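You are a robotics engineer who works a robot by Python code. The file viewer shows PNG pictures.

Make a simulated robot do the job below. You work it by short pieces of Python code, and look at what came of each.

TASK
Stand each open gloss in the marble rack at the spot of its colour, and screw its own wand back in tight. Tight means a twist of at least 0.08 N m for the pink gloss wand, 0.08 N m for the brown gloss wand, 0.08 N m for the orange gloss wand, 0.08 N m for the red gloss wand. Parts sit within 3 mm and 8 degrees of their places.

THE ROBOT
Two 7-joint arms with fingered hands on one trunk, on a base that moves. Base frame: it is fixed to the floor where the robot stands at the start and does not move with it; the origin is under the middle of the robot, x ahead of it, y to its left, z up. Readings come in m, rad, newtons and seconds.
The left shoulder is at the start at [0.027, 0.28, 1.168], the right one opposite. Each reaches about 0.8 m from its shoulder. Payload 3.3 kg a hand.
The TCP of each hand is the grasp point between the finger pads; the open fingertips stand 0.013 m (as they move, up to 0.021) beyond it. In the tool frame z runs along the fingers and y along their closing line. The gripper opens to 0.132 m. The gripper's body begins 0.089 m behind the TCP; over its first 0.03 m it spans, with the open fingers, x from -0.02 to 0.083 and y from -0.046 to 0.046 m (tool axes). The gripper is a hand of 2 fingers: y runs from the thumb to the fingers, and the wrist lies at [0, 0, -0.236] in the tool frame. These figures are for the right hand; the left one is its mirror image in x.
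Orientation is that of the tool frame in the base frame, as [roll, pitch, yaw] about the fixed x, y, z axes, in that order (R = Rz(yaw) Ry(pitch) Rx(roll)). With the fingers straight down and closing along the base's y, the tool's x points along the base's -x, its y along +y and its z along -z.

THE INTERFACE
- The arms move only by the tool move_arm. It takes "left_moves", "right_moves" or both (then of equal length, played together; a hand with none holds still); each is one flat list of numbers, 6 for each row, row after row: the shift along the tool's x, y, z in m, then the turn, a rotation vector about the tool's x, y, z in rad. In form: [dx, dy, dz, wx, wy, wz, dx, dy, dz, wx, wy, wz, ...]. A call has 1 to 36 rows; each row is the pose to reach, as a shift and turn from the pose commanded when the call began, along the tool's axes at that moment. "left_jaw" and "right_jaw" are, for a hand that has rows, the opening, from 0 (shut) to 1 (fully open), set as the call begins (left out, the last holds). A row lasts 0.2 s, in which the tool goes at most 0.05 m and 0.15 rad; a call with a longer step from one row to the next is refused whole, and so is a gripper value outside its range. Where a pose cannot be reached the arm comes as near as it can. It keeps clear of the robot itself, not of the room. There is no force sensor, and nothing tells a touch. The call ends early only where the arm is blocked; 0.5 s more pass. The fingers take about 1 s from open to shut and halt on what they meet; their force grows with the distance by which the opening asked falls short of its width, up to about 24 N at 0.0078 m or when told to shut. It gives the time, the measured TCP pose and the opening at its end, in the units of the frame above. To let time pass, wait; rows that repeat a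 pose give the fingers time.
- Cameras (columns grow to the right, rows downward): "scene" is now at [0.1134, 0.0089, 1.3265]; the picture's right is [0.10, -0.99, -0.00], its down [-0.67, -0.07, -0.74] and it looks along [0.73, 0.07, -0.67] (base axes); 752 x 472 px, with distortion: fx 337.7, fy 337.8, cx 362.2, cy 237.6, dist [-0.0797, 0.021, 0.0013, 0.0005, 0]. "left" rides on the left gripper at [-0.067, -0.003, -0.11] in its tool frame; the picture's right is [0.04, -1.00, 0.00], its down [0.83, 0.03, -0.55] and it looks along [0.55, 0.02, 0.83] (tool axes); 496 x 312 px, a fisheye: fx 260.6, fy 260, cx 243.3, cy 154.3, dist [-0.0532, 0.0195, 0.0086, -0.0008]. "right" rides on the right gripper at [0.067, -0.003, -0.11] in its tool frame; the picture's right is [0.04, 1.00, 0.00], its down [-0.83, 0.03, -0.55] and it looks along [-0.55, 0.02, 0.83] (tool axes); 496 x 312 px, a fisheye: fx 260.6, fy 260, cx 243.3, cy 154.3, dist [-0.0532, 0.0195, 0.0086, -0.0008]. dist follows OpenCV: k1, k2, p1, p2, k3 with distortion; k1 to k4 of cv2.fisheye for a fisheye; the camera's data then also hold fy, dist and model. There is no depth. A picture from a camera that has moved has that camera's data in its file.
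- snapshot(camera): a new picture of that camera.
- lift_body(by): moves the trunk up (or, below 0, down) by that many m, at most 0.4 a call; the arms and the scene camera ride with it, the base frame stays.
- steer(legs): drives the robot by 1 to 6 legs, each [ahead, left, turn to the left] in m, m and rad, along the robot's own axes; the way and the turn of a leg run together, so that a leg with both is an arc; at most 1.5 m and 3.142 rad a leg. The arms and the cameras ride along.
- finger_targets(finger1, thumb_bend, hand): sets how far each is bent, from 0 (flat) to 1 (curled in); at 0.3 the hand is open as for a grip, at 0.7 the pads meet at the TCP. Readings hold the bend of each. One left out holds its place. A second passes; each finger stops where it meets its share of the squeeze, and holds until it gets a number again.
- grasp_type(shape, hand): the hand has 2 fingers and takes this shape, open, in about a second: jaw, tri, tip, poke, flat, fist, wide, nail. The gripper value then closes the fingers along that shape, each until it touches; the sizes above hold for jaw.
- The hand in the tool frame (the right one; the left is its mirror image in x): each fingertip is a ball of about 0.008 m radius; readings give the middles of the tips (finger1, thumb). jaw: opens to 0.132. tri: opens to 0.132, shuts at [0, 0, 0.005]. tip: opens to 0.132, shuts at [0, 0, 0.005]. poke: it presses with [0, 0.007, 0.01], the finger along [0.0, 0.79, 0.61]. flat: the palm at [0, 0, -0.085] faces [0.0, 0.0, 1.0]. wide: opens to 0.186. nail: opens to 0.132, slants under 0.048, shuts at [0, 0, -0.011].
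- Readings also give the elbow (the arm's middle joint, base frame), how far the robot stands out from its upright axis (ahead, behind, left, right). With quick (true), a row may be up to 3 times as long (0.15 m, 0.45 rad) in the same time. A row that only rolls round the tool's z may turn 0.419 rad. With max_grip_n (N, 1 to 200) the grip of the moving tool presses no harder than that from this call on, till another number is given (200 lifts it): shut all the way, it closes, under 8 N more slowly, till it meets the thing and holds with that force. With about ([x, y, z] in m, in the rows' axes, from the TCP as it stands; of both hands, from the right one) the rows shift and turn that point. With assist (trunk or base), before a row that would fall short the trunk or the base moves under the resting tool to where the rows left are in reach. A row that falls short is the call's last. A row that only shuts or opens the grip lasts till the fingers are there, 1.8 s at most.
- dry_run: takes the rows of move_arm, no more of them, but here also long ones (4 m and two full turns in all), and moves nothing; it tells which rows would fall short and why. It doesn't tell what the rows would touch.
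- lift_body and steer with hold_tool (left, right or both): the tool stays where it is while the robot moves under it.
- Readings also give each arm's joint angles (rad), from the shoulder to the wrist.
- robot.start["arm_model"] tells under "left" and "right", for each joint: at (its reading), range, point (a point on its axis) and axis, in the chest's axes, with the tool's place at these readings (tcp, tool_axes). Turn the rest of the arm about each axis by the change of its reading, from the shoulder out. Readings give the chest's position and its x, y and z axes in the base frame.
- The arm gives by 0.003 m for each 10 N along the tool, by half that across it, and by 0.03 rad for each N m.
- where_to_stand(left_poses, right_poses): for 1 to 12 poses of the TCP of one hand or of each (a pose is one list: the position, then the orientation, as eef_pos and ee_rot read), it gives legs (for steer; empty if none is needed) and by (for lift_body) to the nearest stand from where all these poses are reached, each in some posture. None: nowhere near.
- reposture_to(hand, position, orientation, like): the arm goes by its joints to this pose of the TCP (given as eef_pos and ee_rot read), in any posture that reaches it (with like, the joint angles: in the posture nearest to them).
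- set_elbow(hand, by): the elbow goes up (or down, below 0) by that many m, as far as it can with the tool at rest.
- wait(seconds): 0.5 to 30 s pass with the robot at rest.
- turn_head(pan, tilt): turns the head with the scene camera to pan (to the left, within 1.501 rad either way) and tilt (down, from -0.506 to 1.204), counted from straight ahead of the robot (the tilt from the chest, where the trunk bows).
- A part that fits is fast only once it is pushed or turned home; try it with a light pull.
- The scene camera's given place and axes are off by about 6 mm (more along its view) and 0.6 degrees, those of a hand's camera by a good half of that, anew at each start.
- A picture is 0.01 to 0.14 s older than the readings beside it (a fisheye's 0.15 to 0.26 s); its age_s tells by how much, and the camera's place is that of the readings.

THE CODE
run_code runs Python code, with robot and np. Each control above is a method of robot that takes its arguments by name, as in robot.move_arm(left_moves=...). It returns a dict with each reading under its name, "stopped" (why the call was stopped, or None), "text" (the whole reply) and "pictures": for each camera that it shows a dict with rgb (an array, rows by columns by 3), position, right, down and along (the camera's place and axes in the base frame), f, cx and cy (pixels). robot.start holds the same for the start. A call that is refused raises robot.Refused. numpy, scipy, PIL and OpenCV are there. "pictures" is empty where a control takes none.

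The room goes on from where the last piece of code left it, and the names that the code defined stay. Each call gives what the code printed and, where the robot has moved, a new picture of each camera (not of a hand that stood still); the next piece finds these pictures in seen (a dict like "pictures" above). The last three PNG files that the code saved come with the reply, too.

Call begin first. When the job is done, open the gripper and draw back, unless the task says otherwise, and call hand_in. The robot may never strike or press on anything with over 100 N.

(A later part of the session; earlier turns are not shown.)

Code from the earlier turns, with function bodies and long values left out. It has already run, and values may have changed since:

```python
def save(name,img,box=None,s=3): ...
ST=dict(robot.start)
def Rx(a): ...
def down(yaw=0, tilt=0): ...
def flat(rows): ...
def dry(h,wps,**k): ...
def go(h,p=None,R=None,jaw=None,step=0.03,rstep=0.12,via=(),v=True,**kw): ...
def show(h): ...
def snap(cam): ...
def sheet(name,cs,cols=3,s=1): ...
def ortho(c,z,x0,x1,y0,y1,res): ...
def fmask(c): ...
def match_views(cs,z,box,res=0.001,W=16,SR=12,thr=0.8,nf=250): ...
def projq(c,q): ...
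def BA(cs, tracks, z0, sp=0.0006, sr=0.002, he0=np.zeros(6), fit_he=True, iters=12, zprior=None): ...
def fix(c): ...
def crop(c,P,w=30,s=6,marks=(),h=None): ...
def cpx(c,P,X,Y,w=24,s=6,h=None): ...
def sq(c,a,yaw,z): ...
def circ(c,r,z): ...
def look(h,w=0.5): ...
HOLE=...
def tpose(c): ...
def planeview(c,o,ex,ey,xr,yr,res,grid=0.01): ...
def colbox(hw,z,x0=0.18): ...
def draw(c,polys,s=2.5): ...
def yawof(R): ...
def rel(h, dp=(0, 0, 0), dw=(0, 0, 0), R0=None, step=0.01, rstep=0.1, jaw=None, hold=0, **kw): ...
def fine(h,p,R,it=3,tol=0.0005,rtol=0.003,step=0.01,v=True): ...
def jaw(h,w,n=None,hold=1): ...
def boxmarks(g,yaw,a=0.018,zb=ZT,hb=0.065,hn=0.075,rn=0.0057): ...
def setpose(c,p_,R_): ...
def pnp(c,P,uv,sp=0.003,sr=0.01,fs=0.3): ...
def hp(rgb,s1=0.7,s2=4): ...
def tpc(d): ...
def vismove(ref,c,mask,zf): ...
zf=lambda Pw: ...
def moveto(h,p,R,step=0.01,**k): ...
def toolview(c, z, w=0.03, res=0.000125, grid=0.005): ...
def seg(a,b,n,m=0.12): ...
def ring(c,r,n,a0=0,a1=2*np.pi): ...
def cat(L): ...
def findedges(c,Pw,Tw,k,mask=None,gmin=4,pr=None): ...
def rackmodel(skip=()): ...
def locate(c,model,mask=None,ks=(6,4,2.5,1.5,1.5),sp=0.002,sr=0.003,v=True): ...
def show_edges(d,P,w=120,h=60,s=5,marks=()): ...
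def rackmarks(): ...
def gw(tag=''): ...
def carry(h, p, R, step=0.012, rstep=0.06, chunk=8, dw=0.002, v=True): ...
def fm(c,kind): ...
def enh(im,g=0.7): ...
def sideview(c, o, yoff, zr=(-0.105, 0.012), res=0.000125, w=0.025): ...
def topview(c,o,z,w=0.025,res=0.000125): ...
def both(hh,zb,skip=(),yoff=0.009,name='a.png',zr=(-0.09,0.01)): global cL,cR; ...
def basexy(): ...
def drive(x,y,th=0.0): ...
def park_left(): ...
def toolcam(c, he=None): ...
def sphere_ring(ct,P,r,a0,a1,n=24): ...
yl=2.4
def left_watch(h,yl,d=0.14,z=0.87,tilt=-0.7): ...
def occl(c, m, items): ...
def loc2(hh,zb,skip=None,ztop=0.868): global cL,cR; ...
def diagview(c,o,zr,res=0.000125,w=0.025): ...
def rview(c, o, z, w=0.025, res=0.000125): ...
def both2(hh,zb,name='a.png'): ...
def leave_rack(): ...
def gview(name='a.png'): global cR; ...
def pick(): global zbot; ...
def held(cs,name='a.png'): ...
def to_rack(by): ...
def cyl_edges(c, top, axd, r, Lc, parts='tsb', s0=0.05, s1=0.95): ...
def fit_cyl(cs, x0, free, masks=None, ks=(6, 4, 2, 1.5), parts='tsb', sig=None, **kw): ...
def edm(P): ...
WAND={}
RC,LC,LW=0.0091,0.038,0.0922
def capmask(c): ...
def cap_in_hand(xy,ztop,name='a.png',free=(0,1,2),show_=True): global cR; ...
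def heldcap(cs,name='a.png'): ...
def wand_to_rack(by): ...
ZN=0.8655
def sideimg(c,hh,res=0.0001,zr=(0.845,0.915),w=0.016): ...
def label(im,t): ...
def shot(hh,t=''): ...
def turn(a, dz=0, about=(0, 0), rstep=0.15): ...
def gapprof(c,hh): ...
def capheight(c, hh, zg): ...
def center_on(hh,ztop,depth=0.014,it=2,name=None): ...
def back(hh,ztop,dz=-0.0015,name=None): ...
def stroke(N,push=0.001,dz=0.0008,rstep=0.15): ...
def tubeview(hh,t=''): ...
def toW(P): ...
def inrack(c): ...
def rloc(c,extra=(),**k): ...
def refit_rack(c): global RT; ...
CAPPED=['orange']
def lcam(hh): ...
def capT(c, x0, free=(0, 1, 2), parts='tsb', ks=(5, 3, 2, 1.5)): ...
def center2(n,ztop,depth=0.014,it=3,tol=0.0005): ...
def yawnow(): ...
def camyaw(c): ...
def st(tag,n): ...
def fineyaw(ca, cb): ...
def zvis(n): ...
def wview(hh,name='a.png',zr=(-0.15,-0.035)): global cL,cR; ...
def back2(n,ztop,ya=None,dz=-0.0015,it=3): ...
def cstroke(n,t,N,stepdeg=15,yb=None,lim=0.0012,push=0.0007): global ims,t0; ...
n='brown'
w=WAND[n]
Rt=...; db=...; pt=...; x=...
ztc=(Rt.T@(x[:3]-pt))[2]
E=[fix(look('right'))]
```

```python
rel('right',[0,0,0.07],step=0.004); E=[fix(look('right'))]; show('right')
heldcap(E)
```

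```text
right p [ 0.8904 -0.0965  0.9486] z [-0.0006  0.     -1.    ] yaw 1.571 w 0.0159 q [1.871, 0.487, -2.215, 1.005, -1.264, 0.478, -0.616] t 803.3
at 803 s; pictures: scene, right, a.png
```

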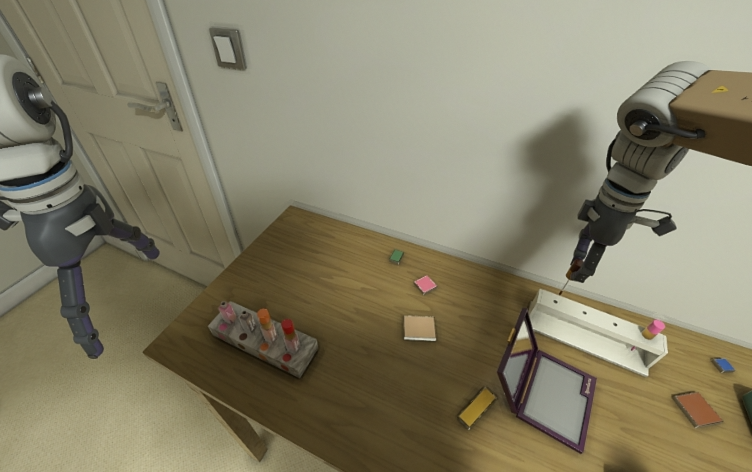

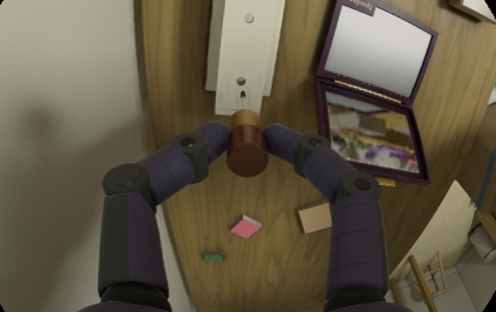

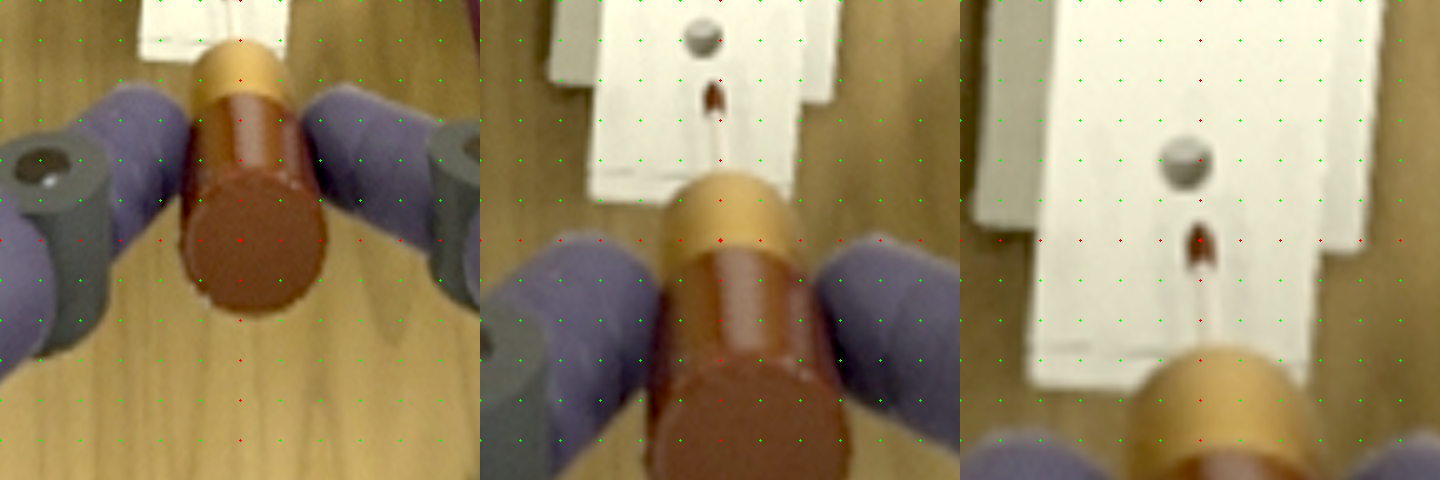

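```python
E=wand_to_rack(0.64); heldcap(E); print(ST['right_gripper_width']); show('right'); show('left')
```

```text
right p [0.7906 0.0541 1.0146] z [-0.0006 -0.0047 -1.    ] yaw 2.010 w 0.0158 q [2.037, 0.202, -2.107, 1.269, -1.288, 0.546, -0.541] t 810.4
base [0.1626, 0.2023, -0.009] [0.529, 0.287, 0.522, 0.391] w 0.0162
base [0.1222, 0.6371, 0.006] [0.53, 0.296, 0.521, 0.391] w 0.0162
0.0162
right p [0.5949 0.4371 1.0154] z [-0.0016  0.003  -1.    ] yaw 1.573 w 0.0162 q [2.039, 0.211, -2.101, 1.281, -1.285, 0.541, -0.541] t 816.6
left p [0.4776 0.9346 1.0604] z [ 0.0006 -0.001  -1.    ] yaw 1.586 w 0.1319 q [2.389, 0.693, -2.159, 2.019, -1.283, 0.517, -0.335] t 816.6
at 817 s; pictures: scene, right, left, a.png
```

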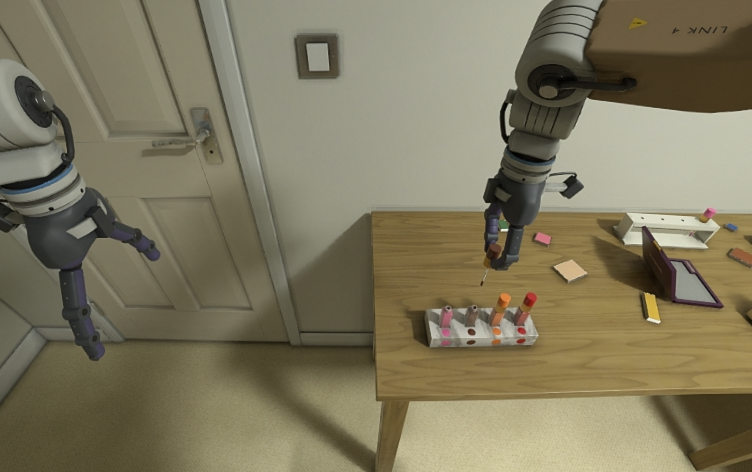

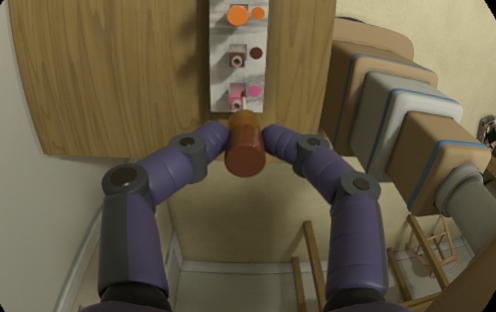

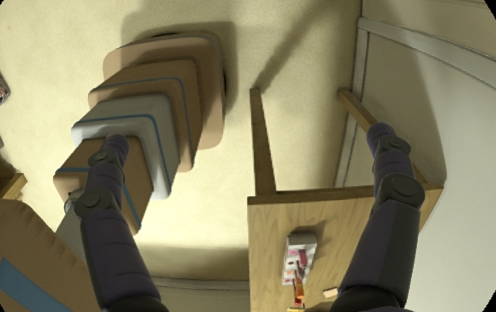

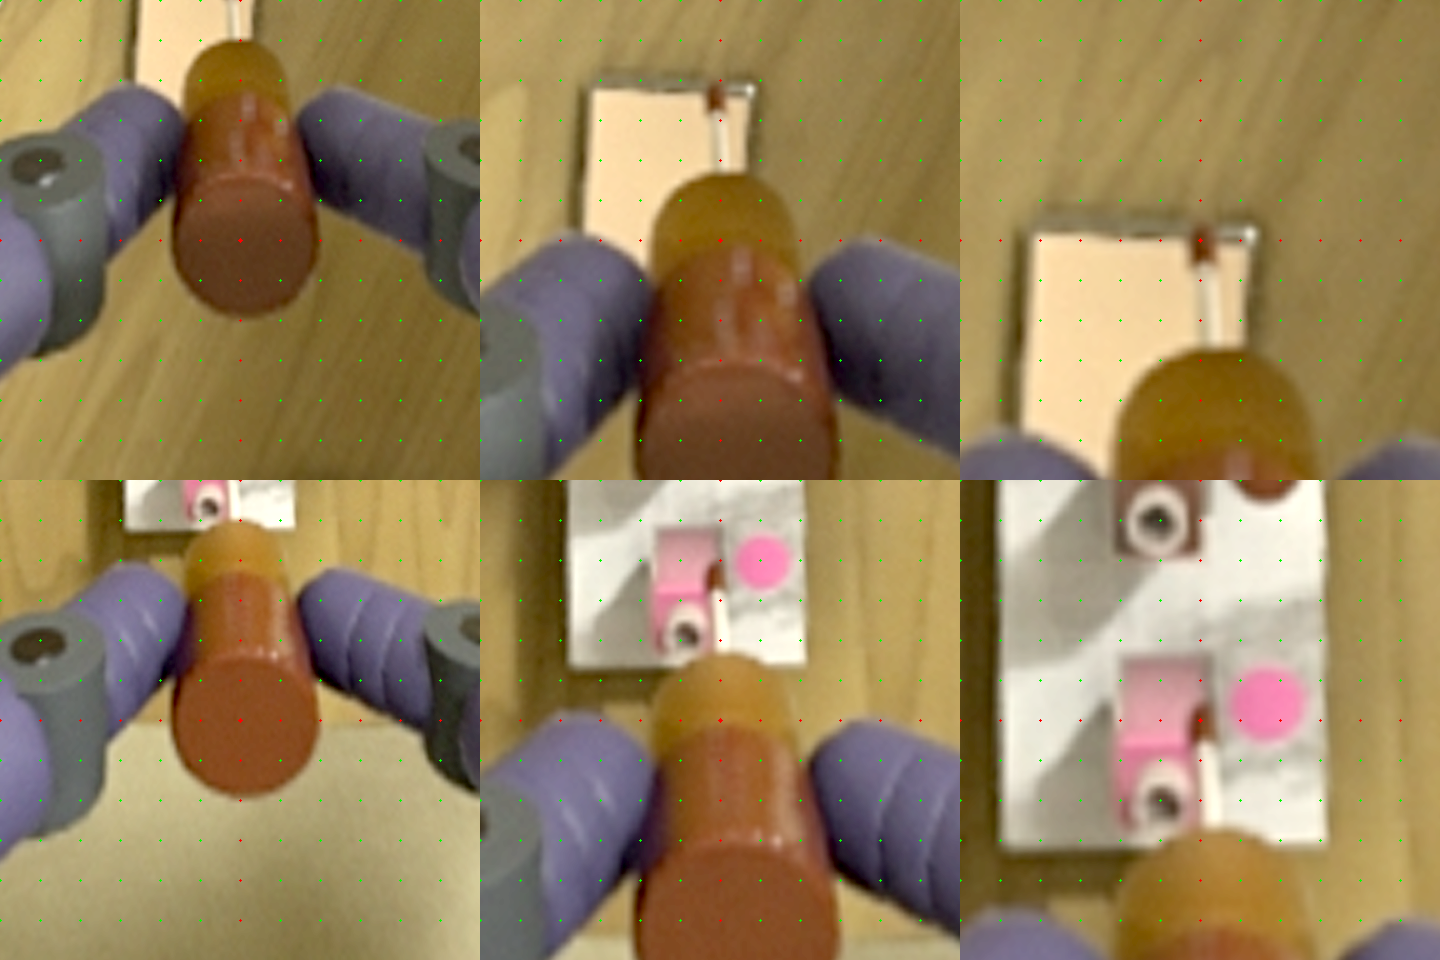

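```python
h=HOLE[n]; hw=toW(h); ztip=ztc+LW
carry('right',[hw[0],hw[1],ZN+0.035+ztip],down(np.pi/2))
print(refit_rack(fix(look('right'))))
left_watch(hw,yl,z=0.885)
moveto('right',[hw[0],hw[1],ZN+0.009+ztip],down(np.pi/2),step=0.005)
pt,Rt=wview(h)
```

```text
right p [0.6026 0.4299 0.9785] z [-0.0026  0.001  -1.    ] yaw 1.573 w 0.0162 q [1.957, 0.218, -2.124, 1.255, -1.23, 0.485, -0.55] t 817.8
(array([0.001 , 0.0045, 0.0096]), np.float64(0.0011186866220773695))
left p [0.4984 0.5235 0.8854] z [ 0.4738 -0.4354 -0.7655] yaw 2.404 w 0.1319 q [1.59, -0.225, -2.019, 1.682, -0.782, -0.675, 1.03] t 822.6
e [-0.6866 -0.7271  0.    ] | tcp-hole [  0.5441   0.6073 136.7761] cap top z 0.9663 tip above neck 8.6 z axis [ 0.0023 -0.0023 -1.    ] yaw 89.1 0.0162
at 826 s; pictures: scene, right, left, a.png
```

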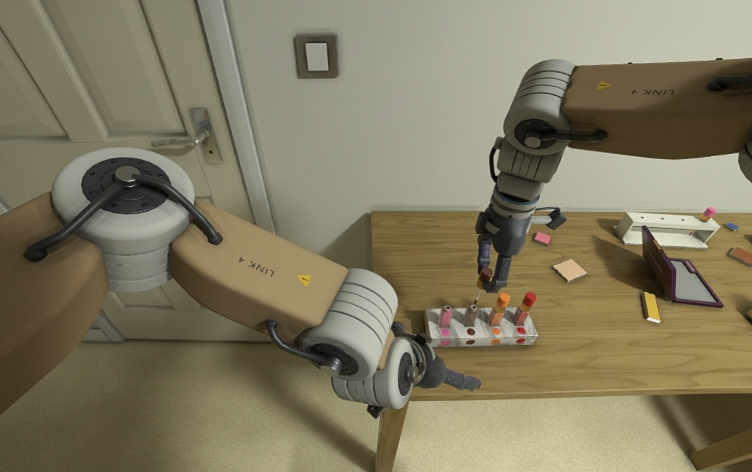

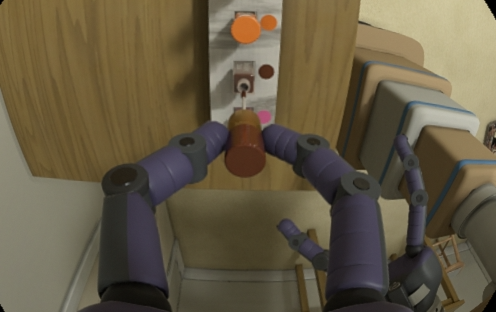

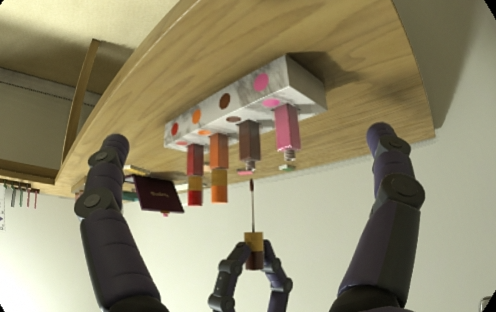

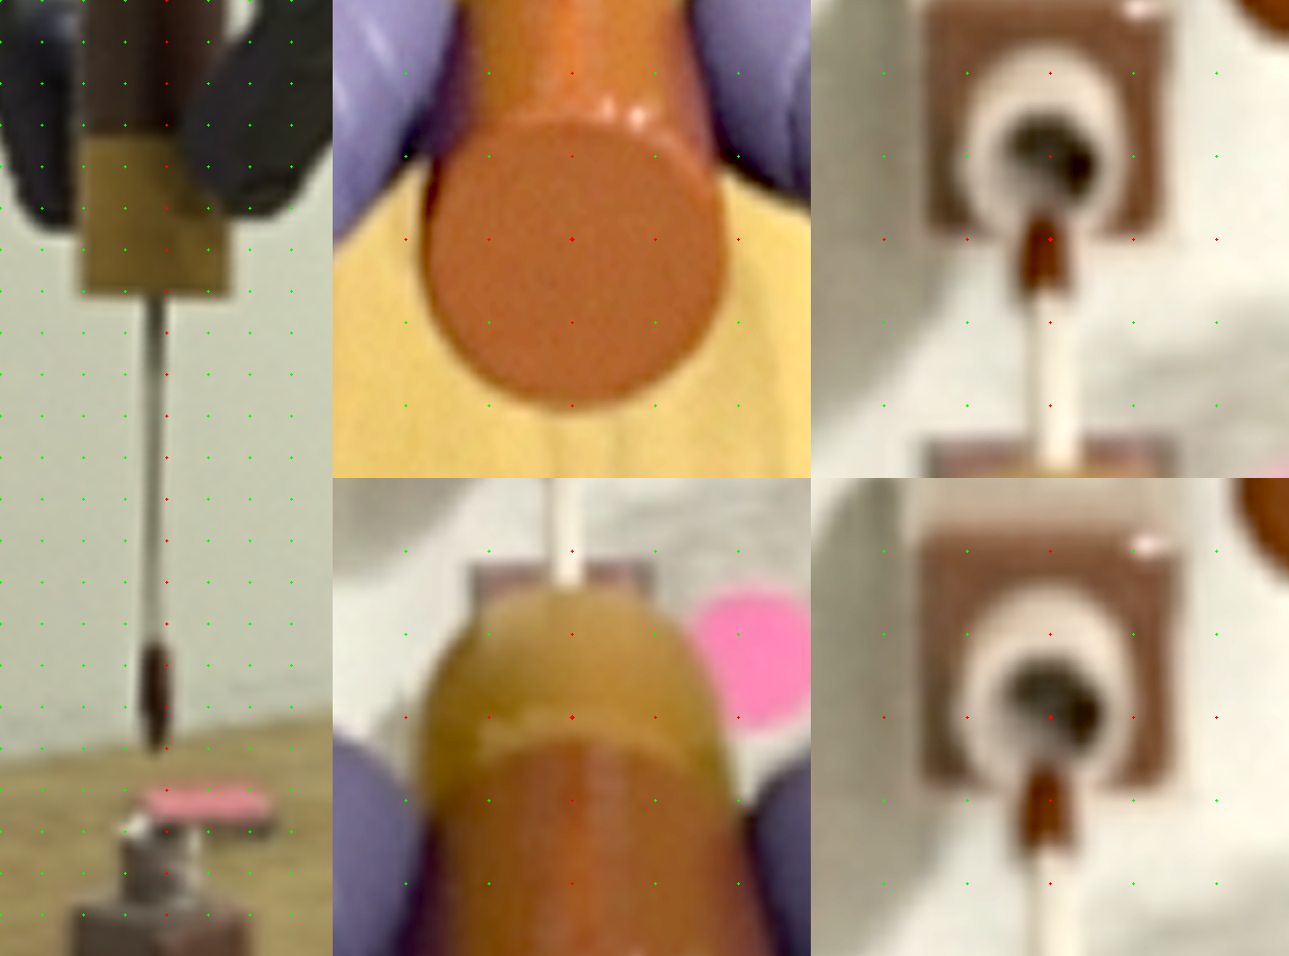

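```python
rel('right',[0.0,-0.0006,-0.005],step=0.002); pt,Rt=wview(h)
```

```text
e [-0.6866 -0.727   0.    ] | tcp-hole [  0.3825  -0.0493 130.6669] cap top z 0.9602 tip above neck 2.5 z axis [ 0.0028 -0.0016 -1.    ] yaw 89.1 0.0162
at 827 s; pictures: scene, right, a.png
```

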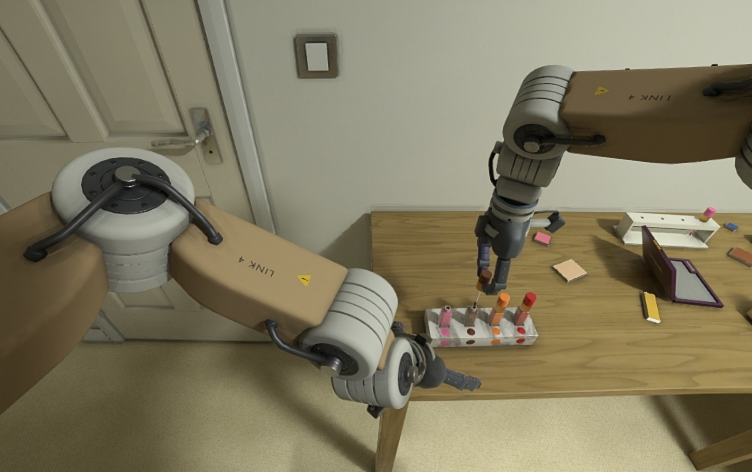

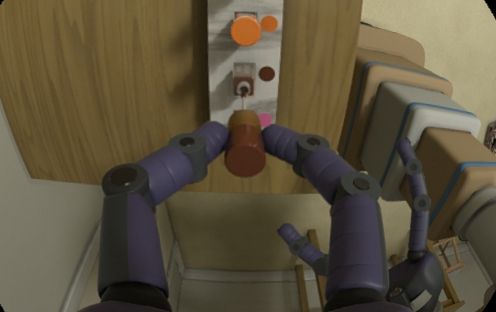

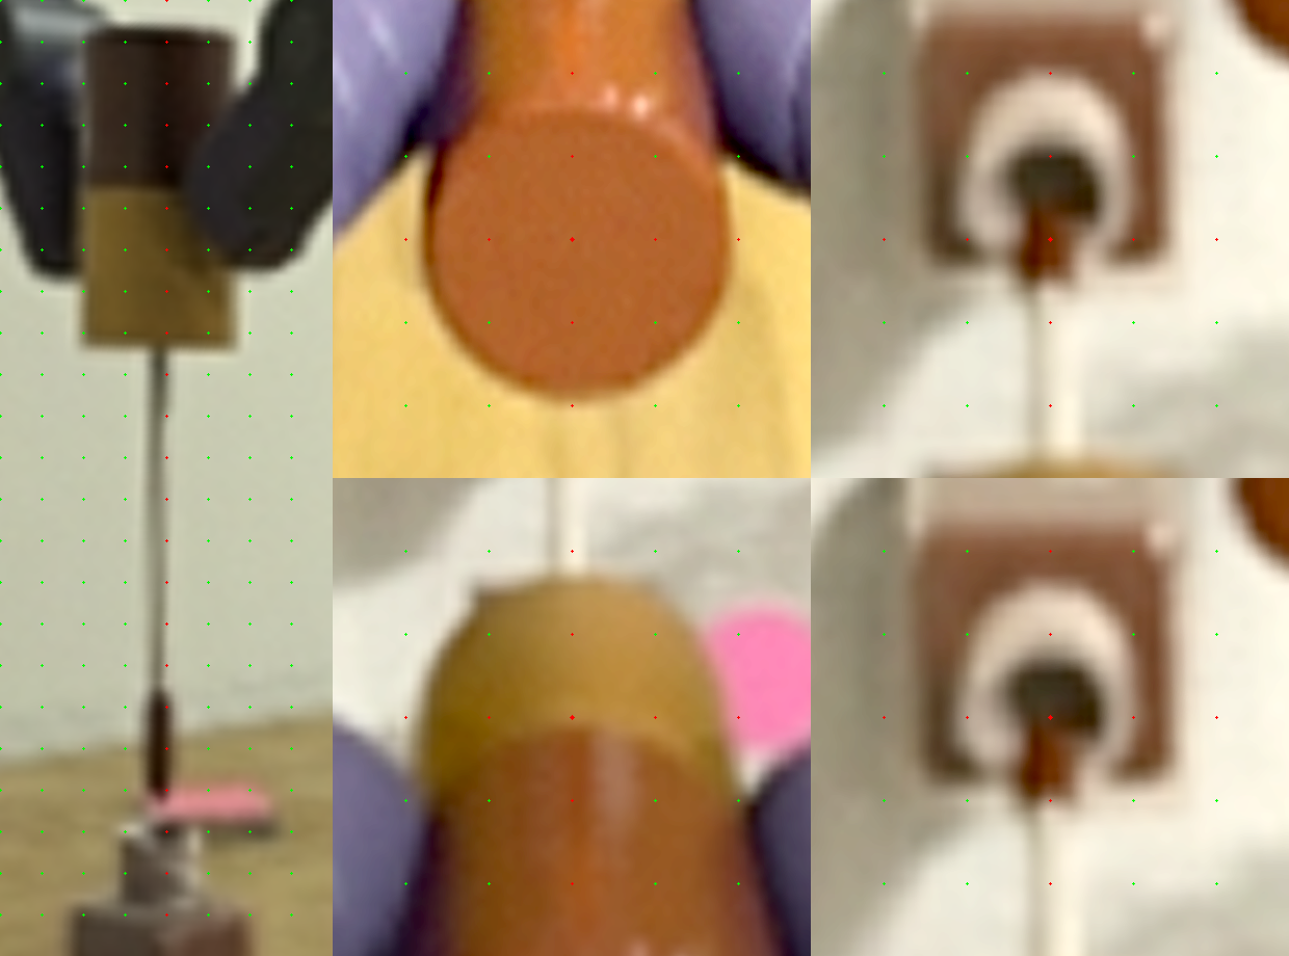

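```python
rel('right',[0.0,-0.0002,-0.014],step=0.002); pt,Rt=wview(h)
```

```text
e [-0.6868 -0.7268  0.    ] | tcp-hole [ -0.2137  -0.5249 117.6598] cap top z 0.9471 tip above neck -10.6 z axis [ 0.0028 -0.0017 -1.    ] yaw 89.1 0.0162
at 830 s; pictures: scene, right, a.png
```

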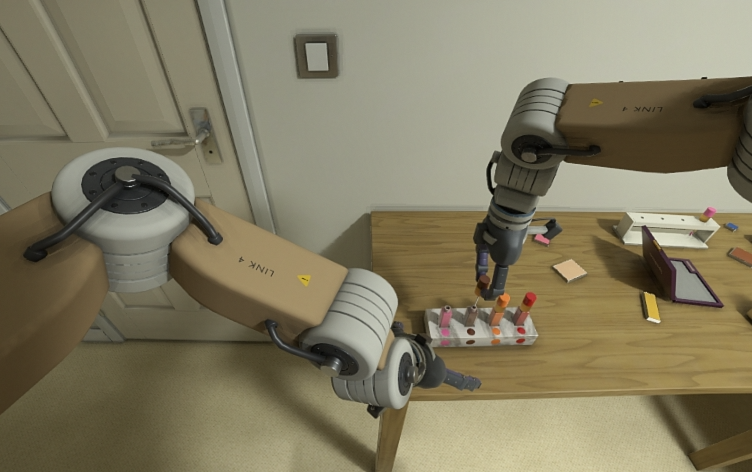

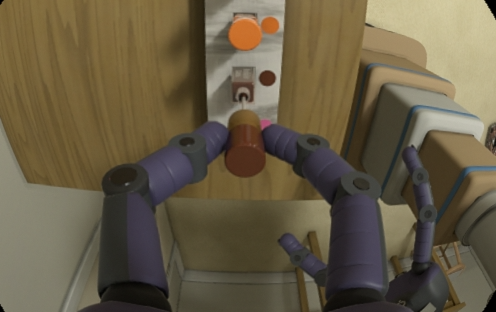

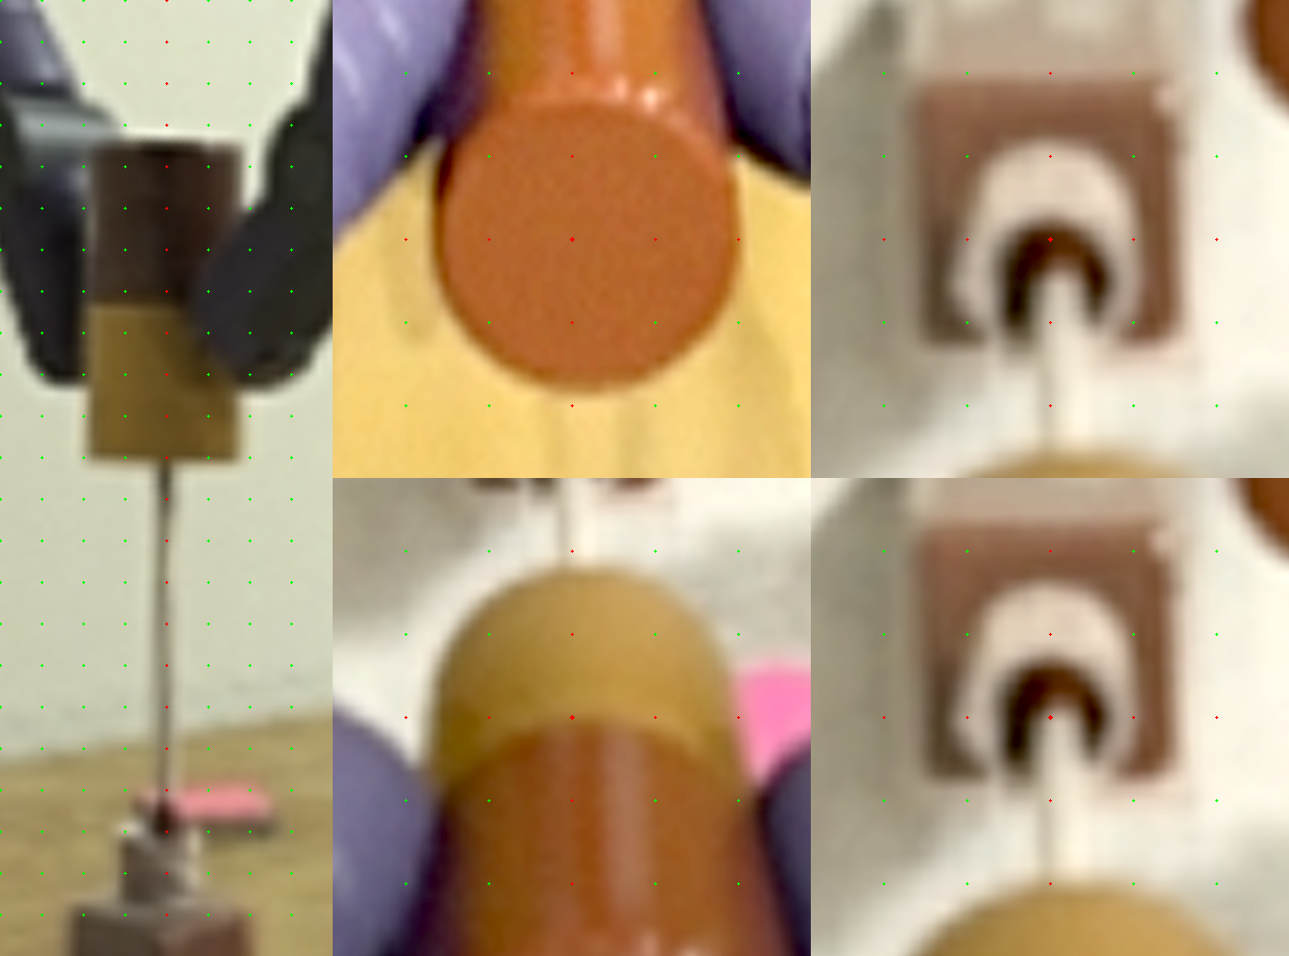

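```python
rel('right',[0.0006,0.0,-0.041],step=0.003); pt,Rt=wview(h,zr=(-0.12,-0.005))
```

```text
e [-0.6869 -0.7268  0.    ] | tcp-hole [ 0.3717 -0.5666 77.569 ] cap top z 0.9071 tip above neck -50.6 z axis [ 0.0025 -0.001  -1.    ] yaw 89.0 0.0162
at 833 s; pictures: scene, right, a.png
```

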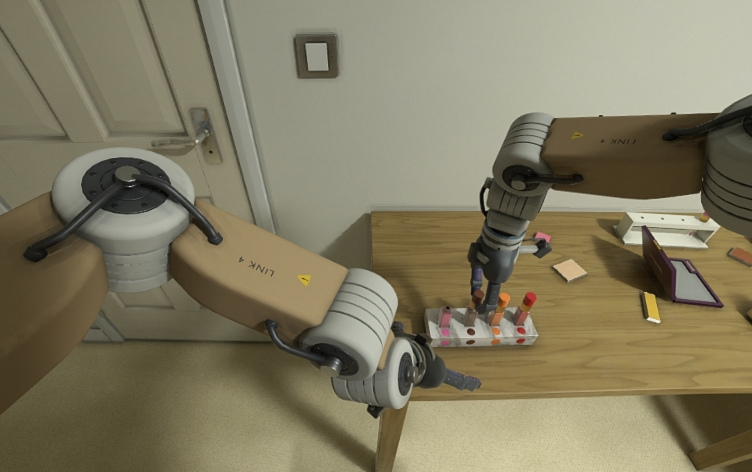

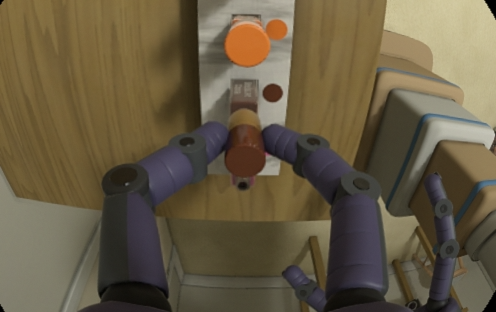

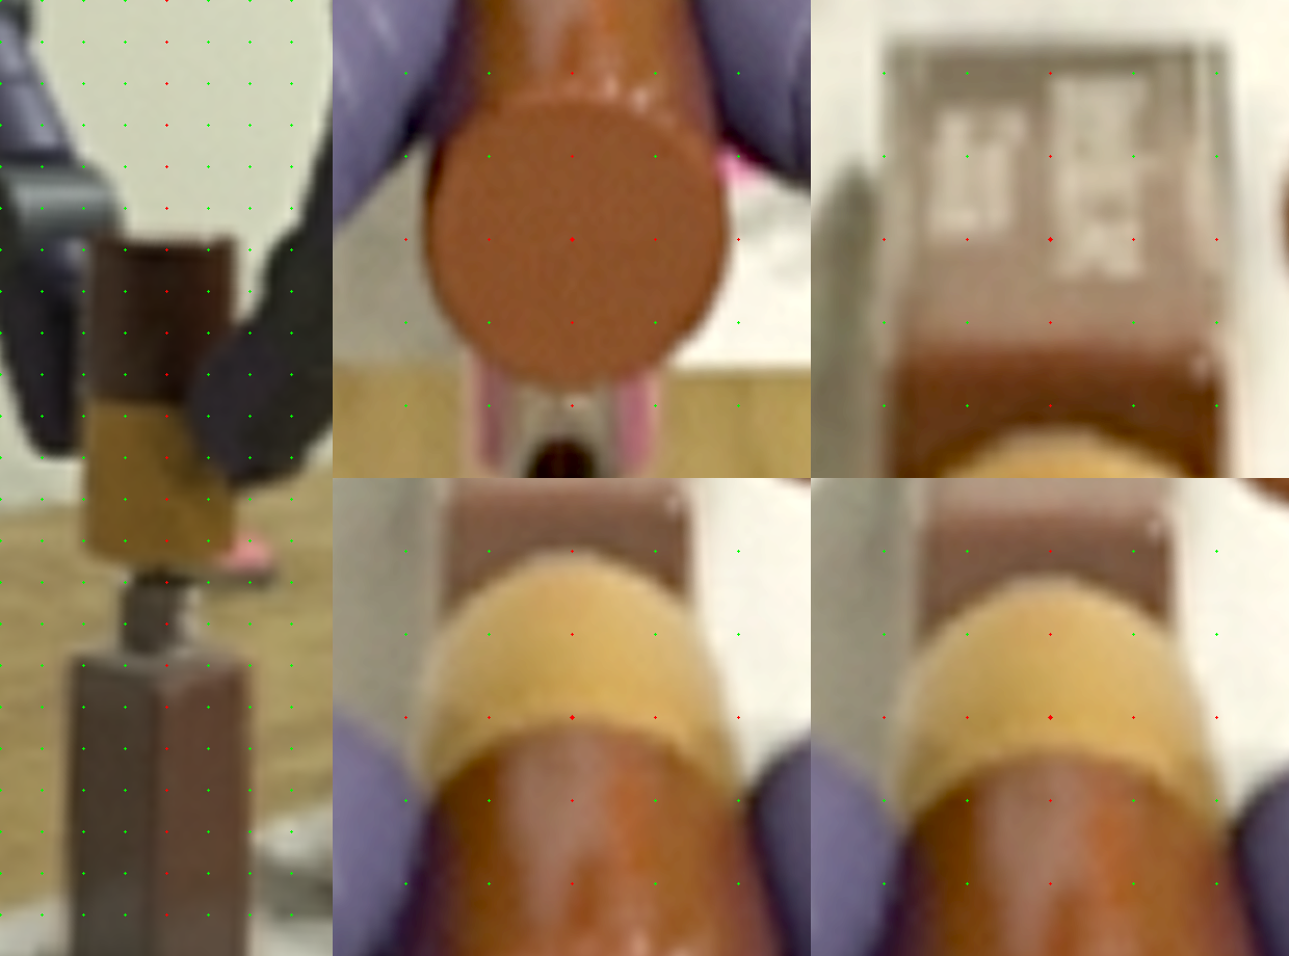

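```python
ims=[]
for d in (0.0025,0.002,0.002,0.002):
    rel('right',[0,0,-d],step=0.002); ims.append(shot(h,str(d))); print(zvis(n)[:2],ST['right_gripper_width'])
save('a.png',np.hstack(ims),None,1)
```

```text
(np.float64(0.8897668145499781), np.float64(0.8899807574028902)) 0.0162
(np.float64(0.8879771131246511), np.float64(0.8873325201144515)) 0.0162
(np.float64(0.8859307067057521), np.float64(0.8861308696058768)) 0.0162
(np.float64(0.8849423538113746), np.float64(0.8853210178439153)) 0.0162
at 839 s; pictures: scene, right, a.png
```

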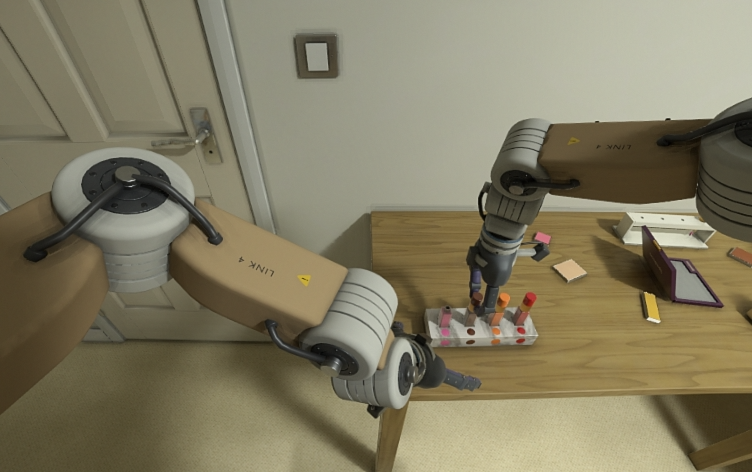

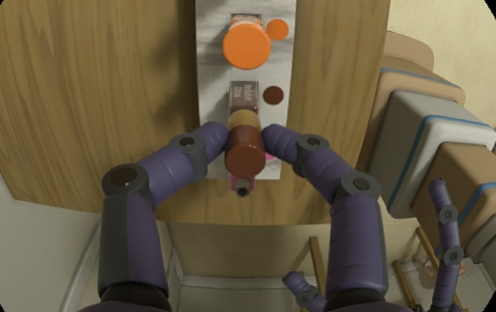

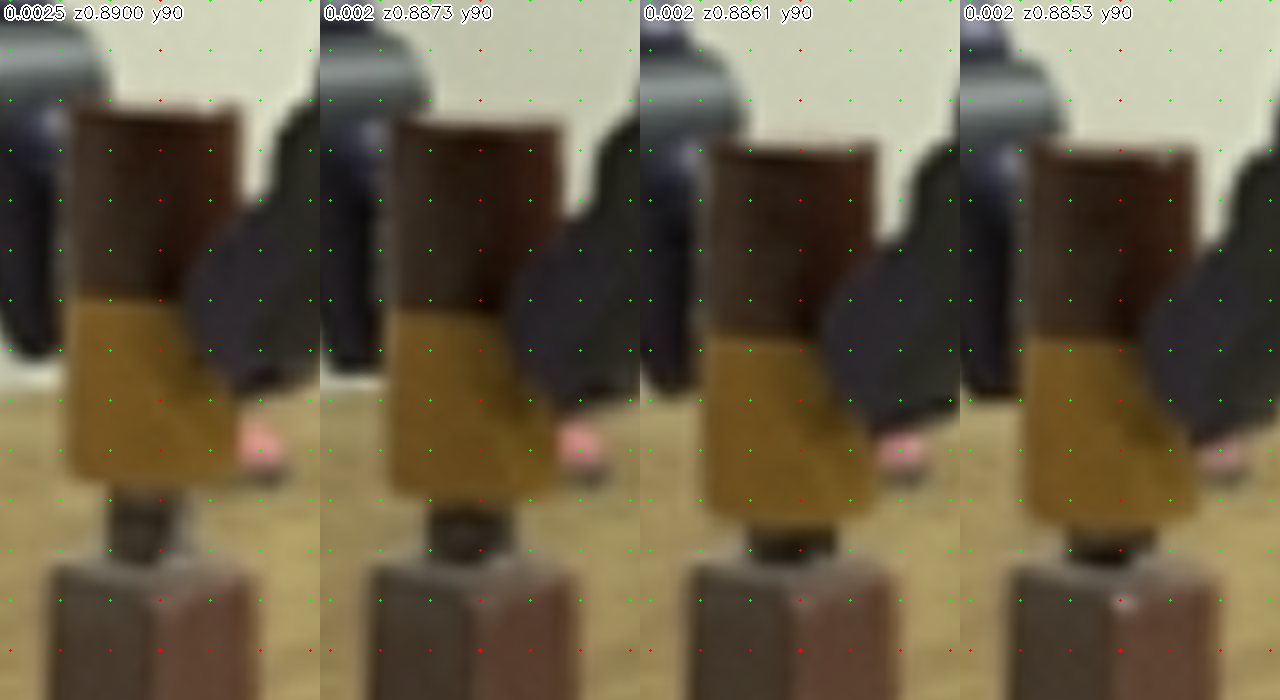

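```python
turn(np.radians(60),0.0004); gw('end'); L=snap('left')['rgb'][::-1,::-1]; Rr=snap('right')['rgb']
zb,s,t=back2(n,0.8998); S=[s]; ZB=[zb]; save('a.png',s,None,1); save('b.png',np.hstack([L,Rr]),None,1.6)
```

```text
end 841.2 0.0161 [[-0.0001, 0.0152, 0.0051], [-0.0006, -0.0156, 0.0049]] [0.66, 0.65]
width 0.0302 [[0.0, 0.0211, 0.0047], [0.0004, -0.0231, 0.0037]]
  cap in tool [  0.6848  -0.1396 -15.7879] rack guess [  0.349   -0.0292 -14.901 ] med 0.18 yaw 149.2
  cap in tool [  0.2475   0.3286 -14.2822] rack guess [ -0.0084   0.3081 -13.6196] med 0.18 yaw 149.1
band 0.8820
at 845 s; pictures: scene, right, a.png, b.png
```

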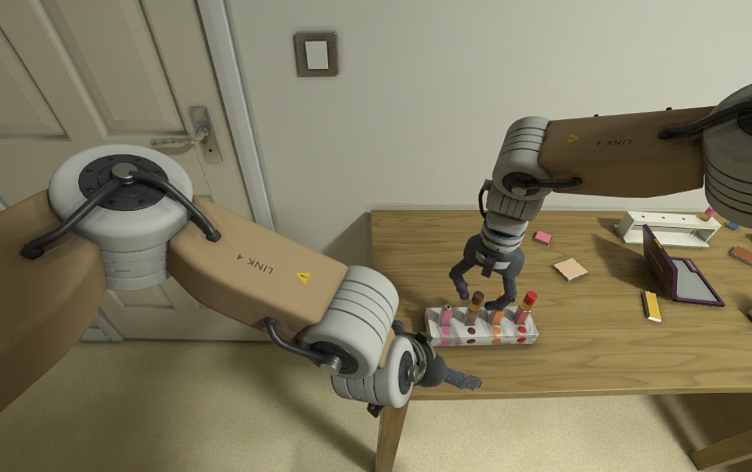

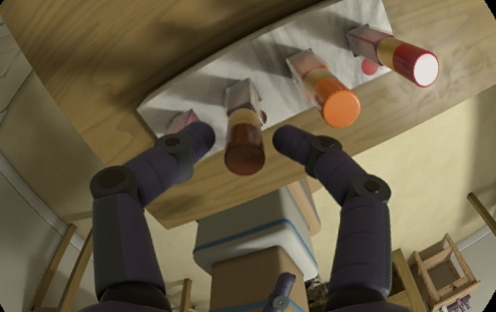

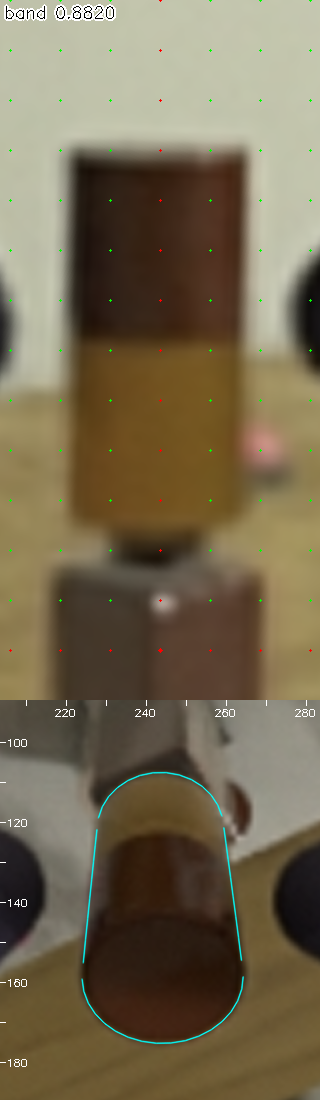

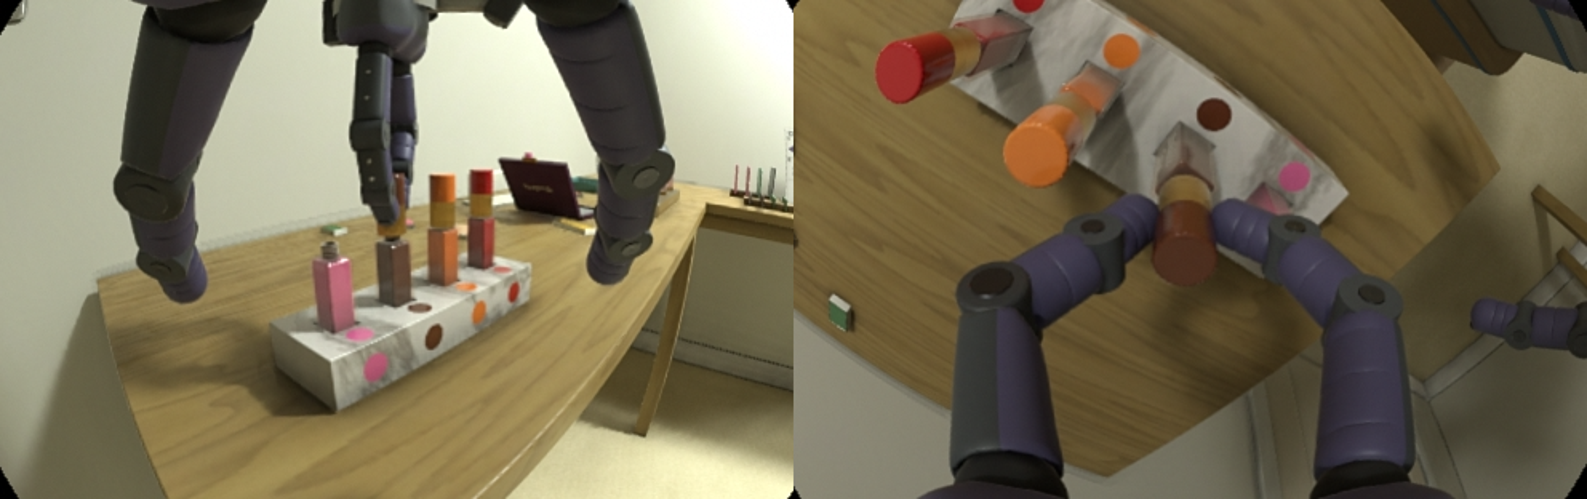

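```python
def edges(s):
    # top edge and band from a side picture (rows of 0.1 mm from z=.915)
    pr=s[:700,125:155].astype(float).mean(1); g=np.linalg.norm(pr[16:]-pr[:-16],axis=1); zz=0.915-(np.arange(len(g))+8)*1e-4; o=[]
    for lo,hi in ((0.893,0.904),(0.873,0.885)):
        m=(zz>lo)&(zz<hi); w_=np.maximum(g[m]-0.5*g[m].max(),0); o.append(round((zz[m]*w_).sum()/w_.sum(),4))
    return o
print(edges(S[0]))
for k in range(3):
    stroke(6); zb,s,t=back2(n,0.8998-0.00085*(k+1)); S.append(s); ZB.append(zb); print(edges(s))
save('a.png',np.hstack(S),None,1)
```

```text
[np.float64(0.8996), np.float64(0.8806)]
width 0.0164 [[-0.0001, 0.0163, 0.0045], [0.0004, -0.0151, 0.0046]]
end yaw 29.5 850.3 0.0156 [[-0.0001, 0.0163, 0.0045], [-0.0002, -0.0163, 0.0055]] [0.65, 0.66]
width 0.0302 [[-0.0005, 0.023, 0.0043], [0.0005, -0.023, 0.0042]]
  cap in tool [  0.4445   0.5759 -14.2894] rack guess [ -0.0016   0.4312 -13.5645] med 0.15 yaw 149.6
  cap in tool [ -0.7669   0.2078 -13.5482] rack guess [ -1.215    0.259  -12.9758] med 0.16 yaw 149.5
  cap in tool [ -0.6342   0.2439 -13.6765] rack guess [ -1.1519   0.279  -12.999 ] med 0.20 yaw 149.5
  cap in tool [ -0.0033  -0.6551 -14.0015] rack guess [ -0.3856  -0.6041 -13.2496] med 0.23 yaw 149.5
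band 0.8806
[np.float64(0.8987), np.float64(0.8796)]
width 0.0175 [[-0.0011, 0.0163, 0.0057], [0.0007, -0.015, 0.0041]]
end yaw 30.0 861.4 0.0167 [[-0.0011, 0.0163, 0.0057], [0.0007, -0.015, 0.0041]] [0.65, 0.66]
width 0.0308 [[-0.0004, 0.0228, 0.0052], [-0.0001, -0.0229, 0.005]]
  cap in tool [  1.207   -0.7394 -14.2178] rack guess [  0.4764  -0.776  -13.2668] med 0.17 yaw 149.3
  cap in tool [  0.7982  -0.2389 -13.7228] rack guess [  0.1203  -0.2618 -12.8452] med 0.13 yaw 149.2
  cap in tool [  0.0386   0.5452 -13.4527] rack guess [ -0.6187   0.5657 -12.6149] med 0.13 yaw 149.2
band 0.8793
[np.float64(0.8975), np.float64(0.8783)]
width 0.018 [[0.0005, 0.0156, 0.0048], [-0.0001, -0.0148, 0.0039]]
end yaw 29.9 871.5 0.0179 [[0.0005, 0.0156, 0.0048], [-0.0001, -0.0148, 0.0039]] [0.65, 0.65]
width 0.0295 [[-0.0001, 0.0215, 0.0053], [-0.0005, -0.0219, 0.0039]]
  cap in tool [ -0.8027   0.1432 -13.8581] rack guess [ -1.175    0.0133 -13.5178] med 0.15 yaw 149.2
  cap in tool [ -0.1474   0.0588 -13.6825] rack guess [ -0.6783  -0.1517 -13.1138] med 0.17 yaw 149.1
band 0.8791
[np.float64(0.8965), np.float64(0.8773)]
at 876 s; pictures: scene, a.png
```

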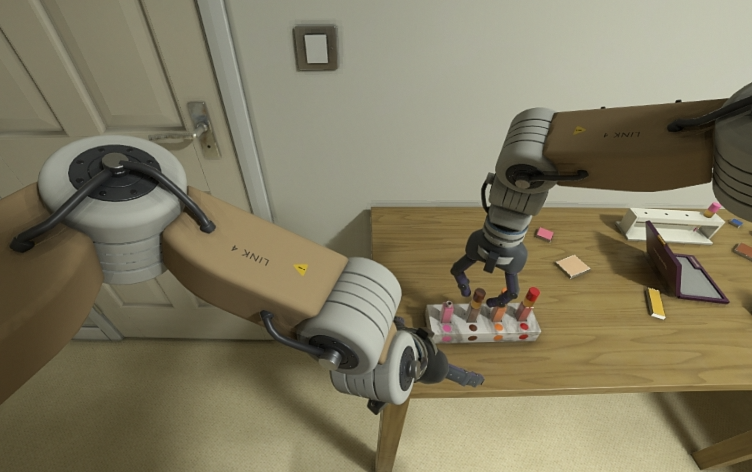

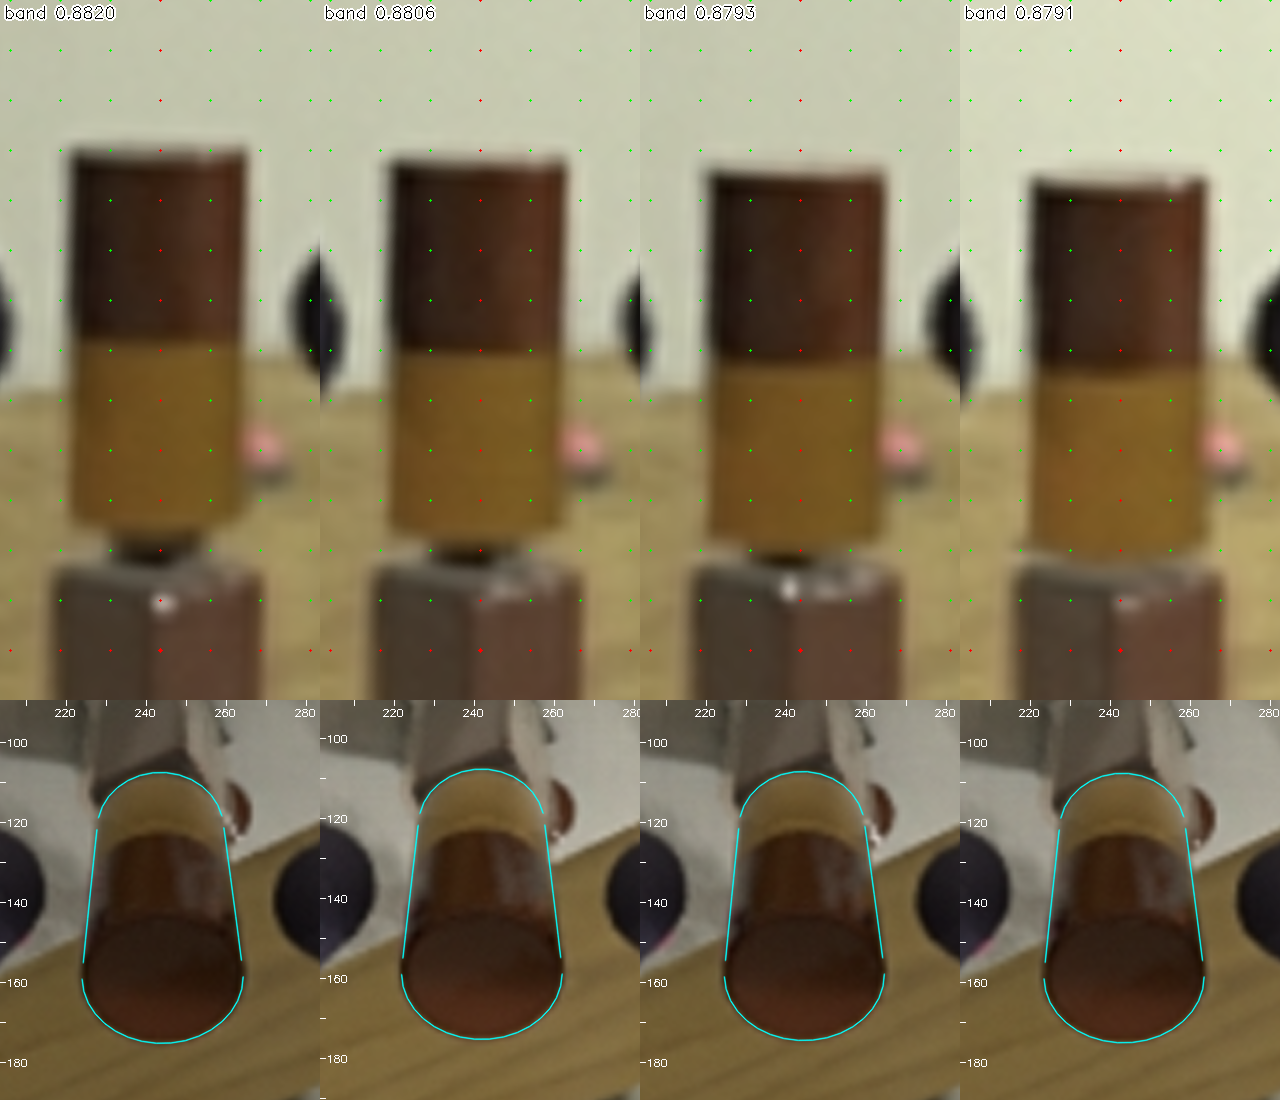

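```python
sl=cstroke(n,t,6,20,yb=np.radians(70),lim=0.001); A=np.hstack(ims[:8])
zb,s,t=back2(n,0.8960); S.append(s); print(edges(s)); save('a.png',A,None,0.7); save('b.png',np.hstack(S[-2:]),None,0.8)
```

```text
width 0.0228 [[0.0001, 0.017, 0.0043], [-0.0003, -0.0187, 0.0035]]
width 0.0159 [[-0.0003, 0.0163, 0.0047], [0.0008, -0.0157, 0.004]]
grip cap [-0.4965  0.9376] yaw read 2.6144 vis 2.6021 w 0.0155 q7 -1.525
20 cap [-0.2849  0.7785] yaw read 2.2661 vis 2.2561 w 0.0154 q7 -1.222
40 cap [-0.3468  0.6861] yaw read 1.9138 vis 1.9040 w 0.0154 q7 -0.922
60 cap [-0.3535  0.6681] yaw read 1.5697 vis 1.5581 w 0.0154 q7 -0.613
80 cap [-0.5037  0.8719] yaw read 1.2174 vis 1.2047 w 0.0155 q7 -0.246
turned 80 slipped False drift [-0.0072 -0.0657]
width 0.029 [[0.0005, 0.0233, 0.0054], [-0.0006, -0.0237, 0.0054]]
  cap in tool [  0.0292  -0.1753 -11.6603] rack guess [ -0.2744  -0.4233 -10.6915] med 0.19 yaw 149.3
  cap in tool [  0.1698  -0.0879 -13.6905] rack guess [ -0.1984  -0.4653 -12.682 ] med 0.24 yaw 149.1
band 0.8780
[np.float64(0.8963), np.float64(0.877)]
at 889 s; pictures: scene, a.png, b.png
```

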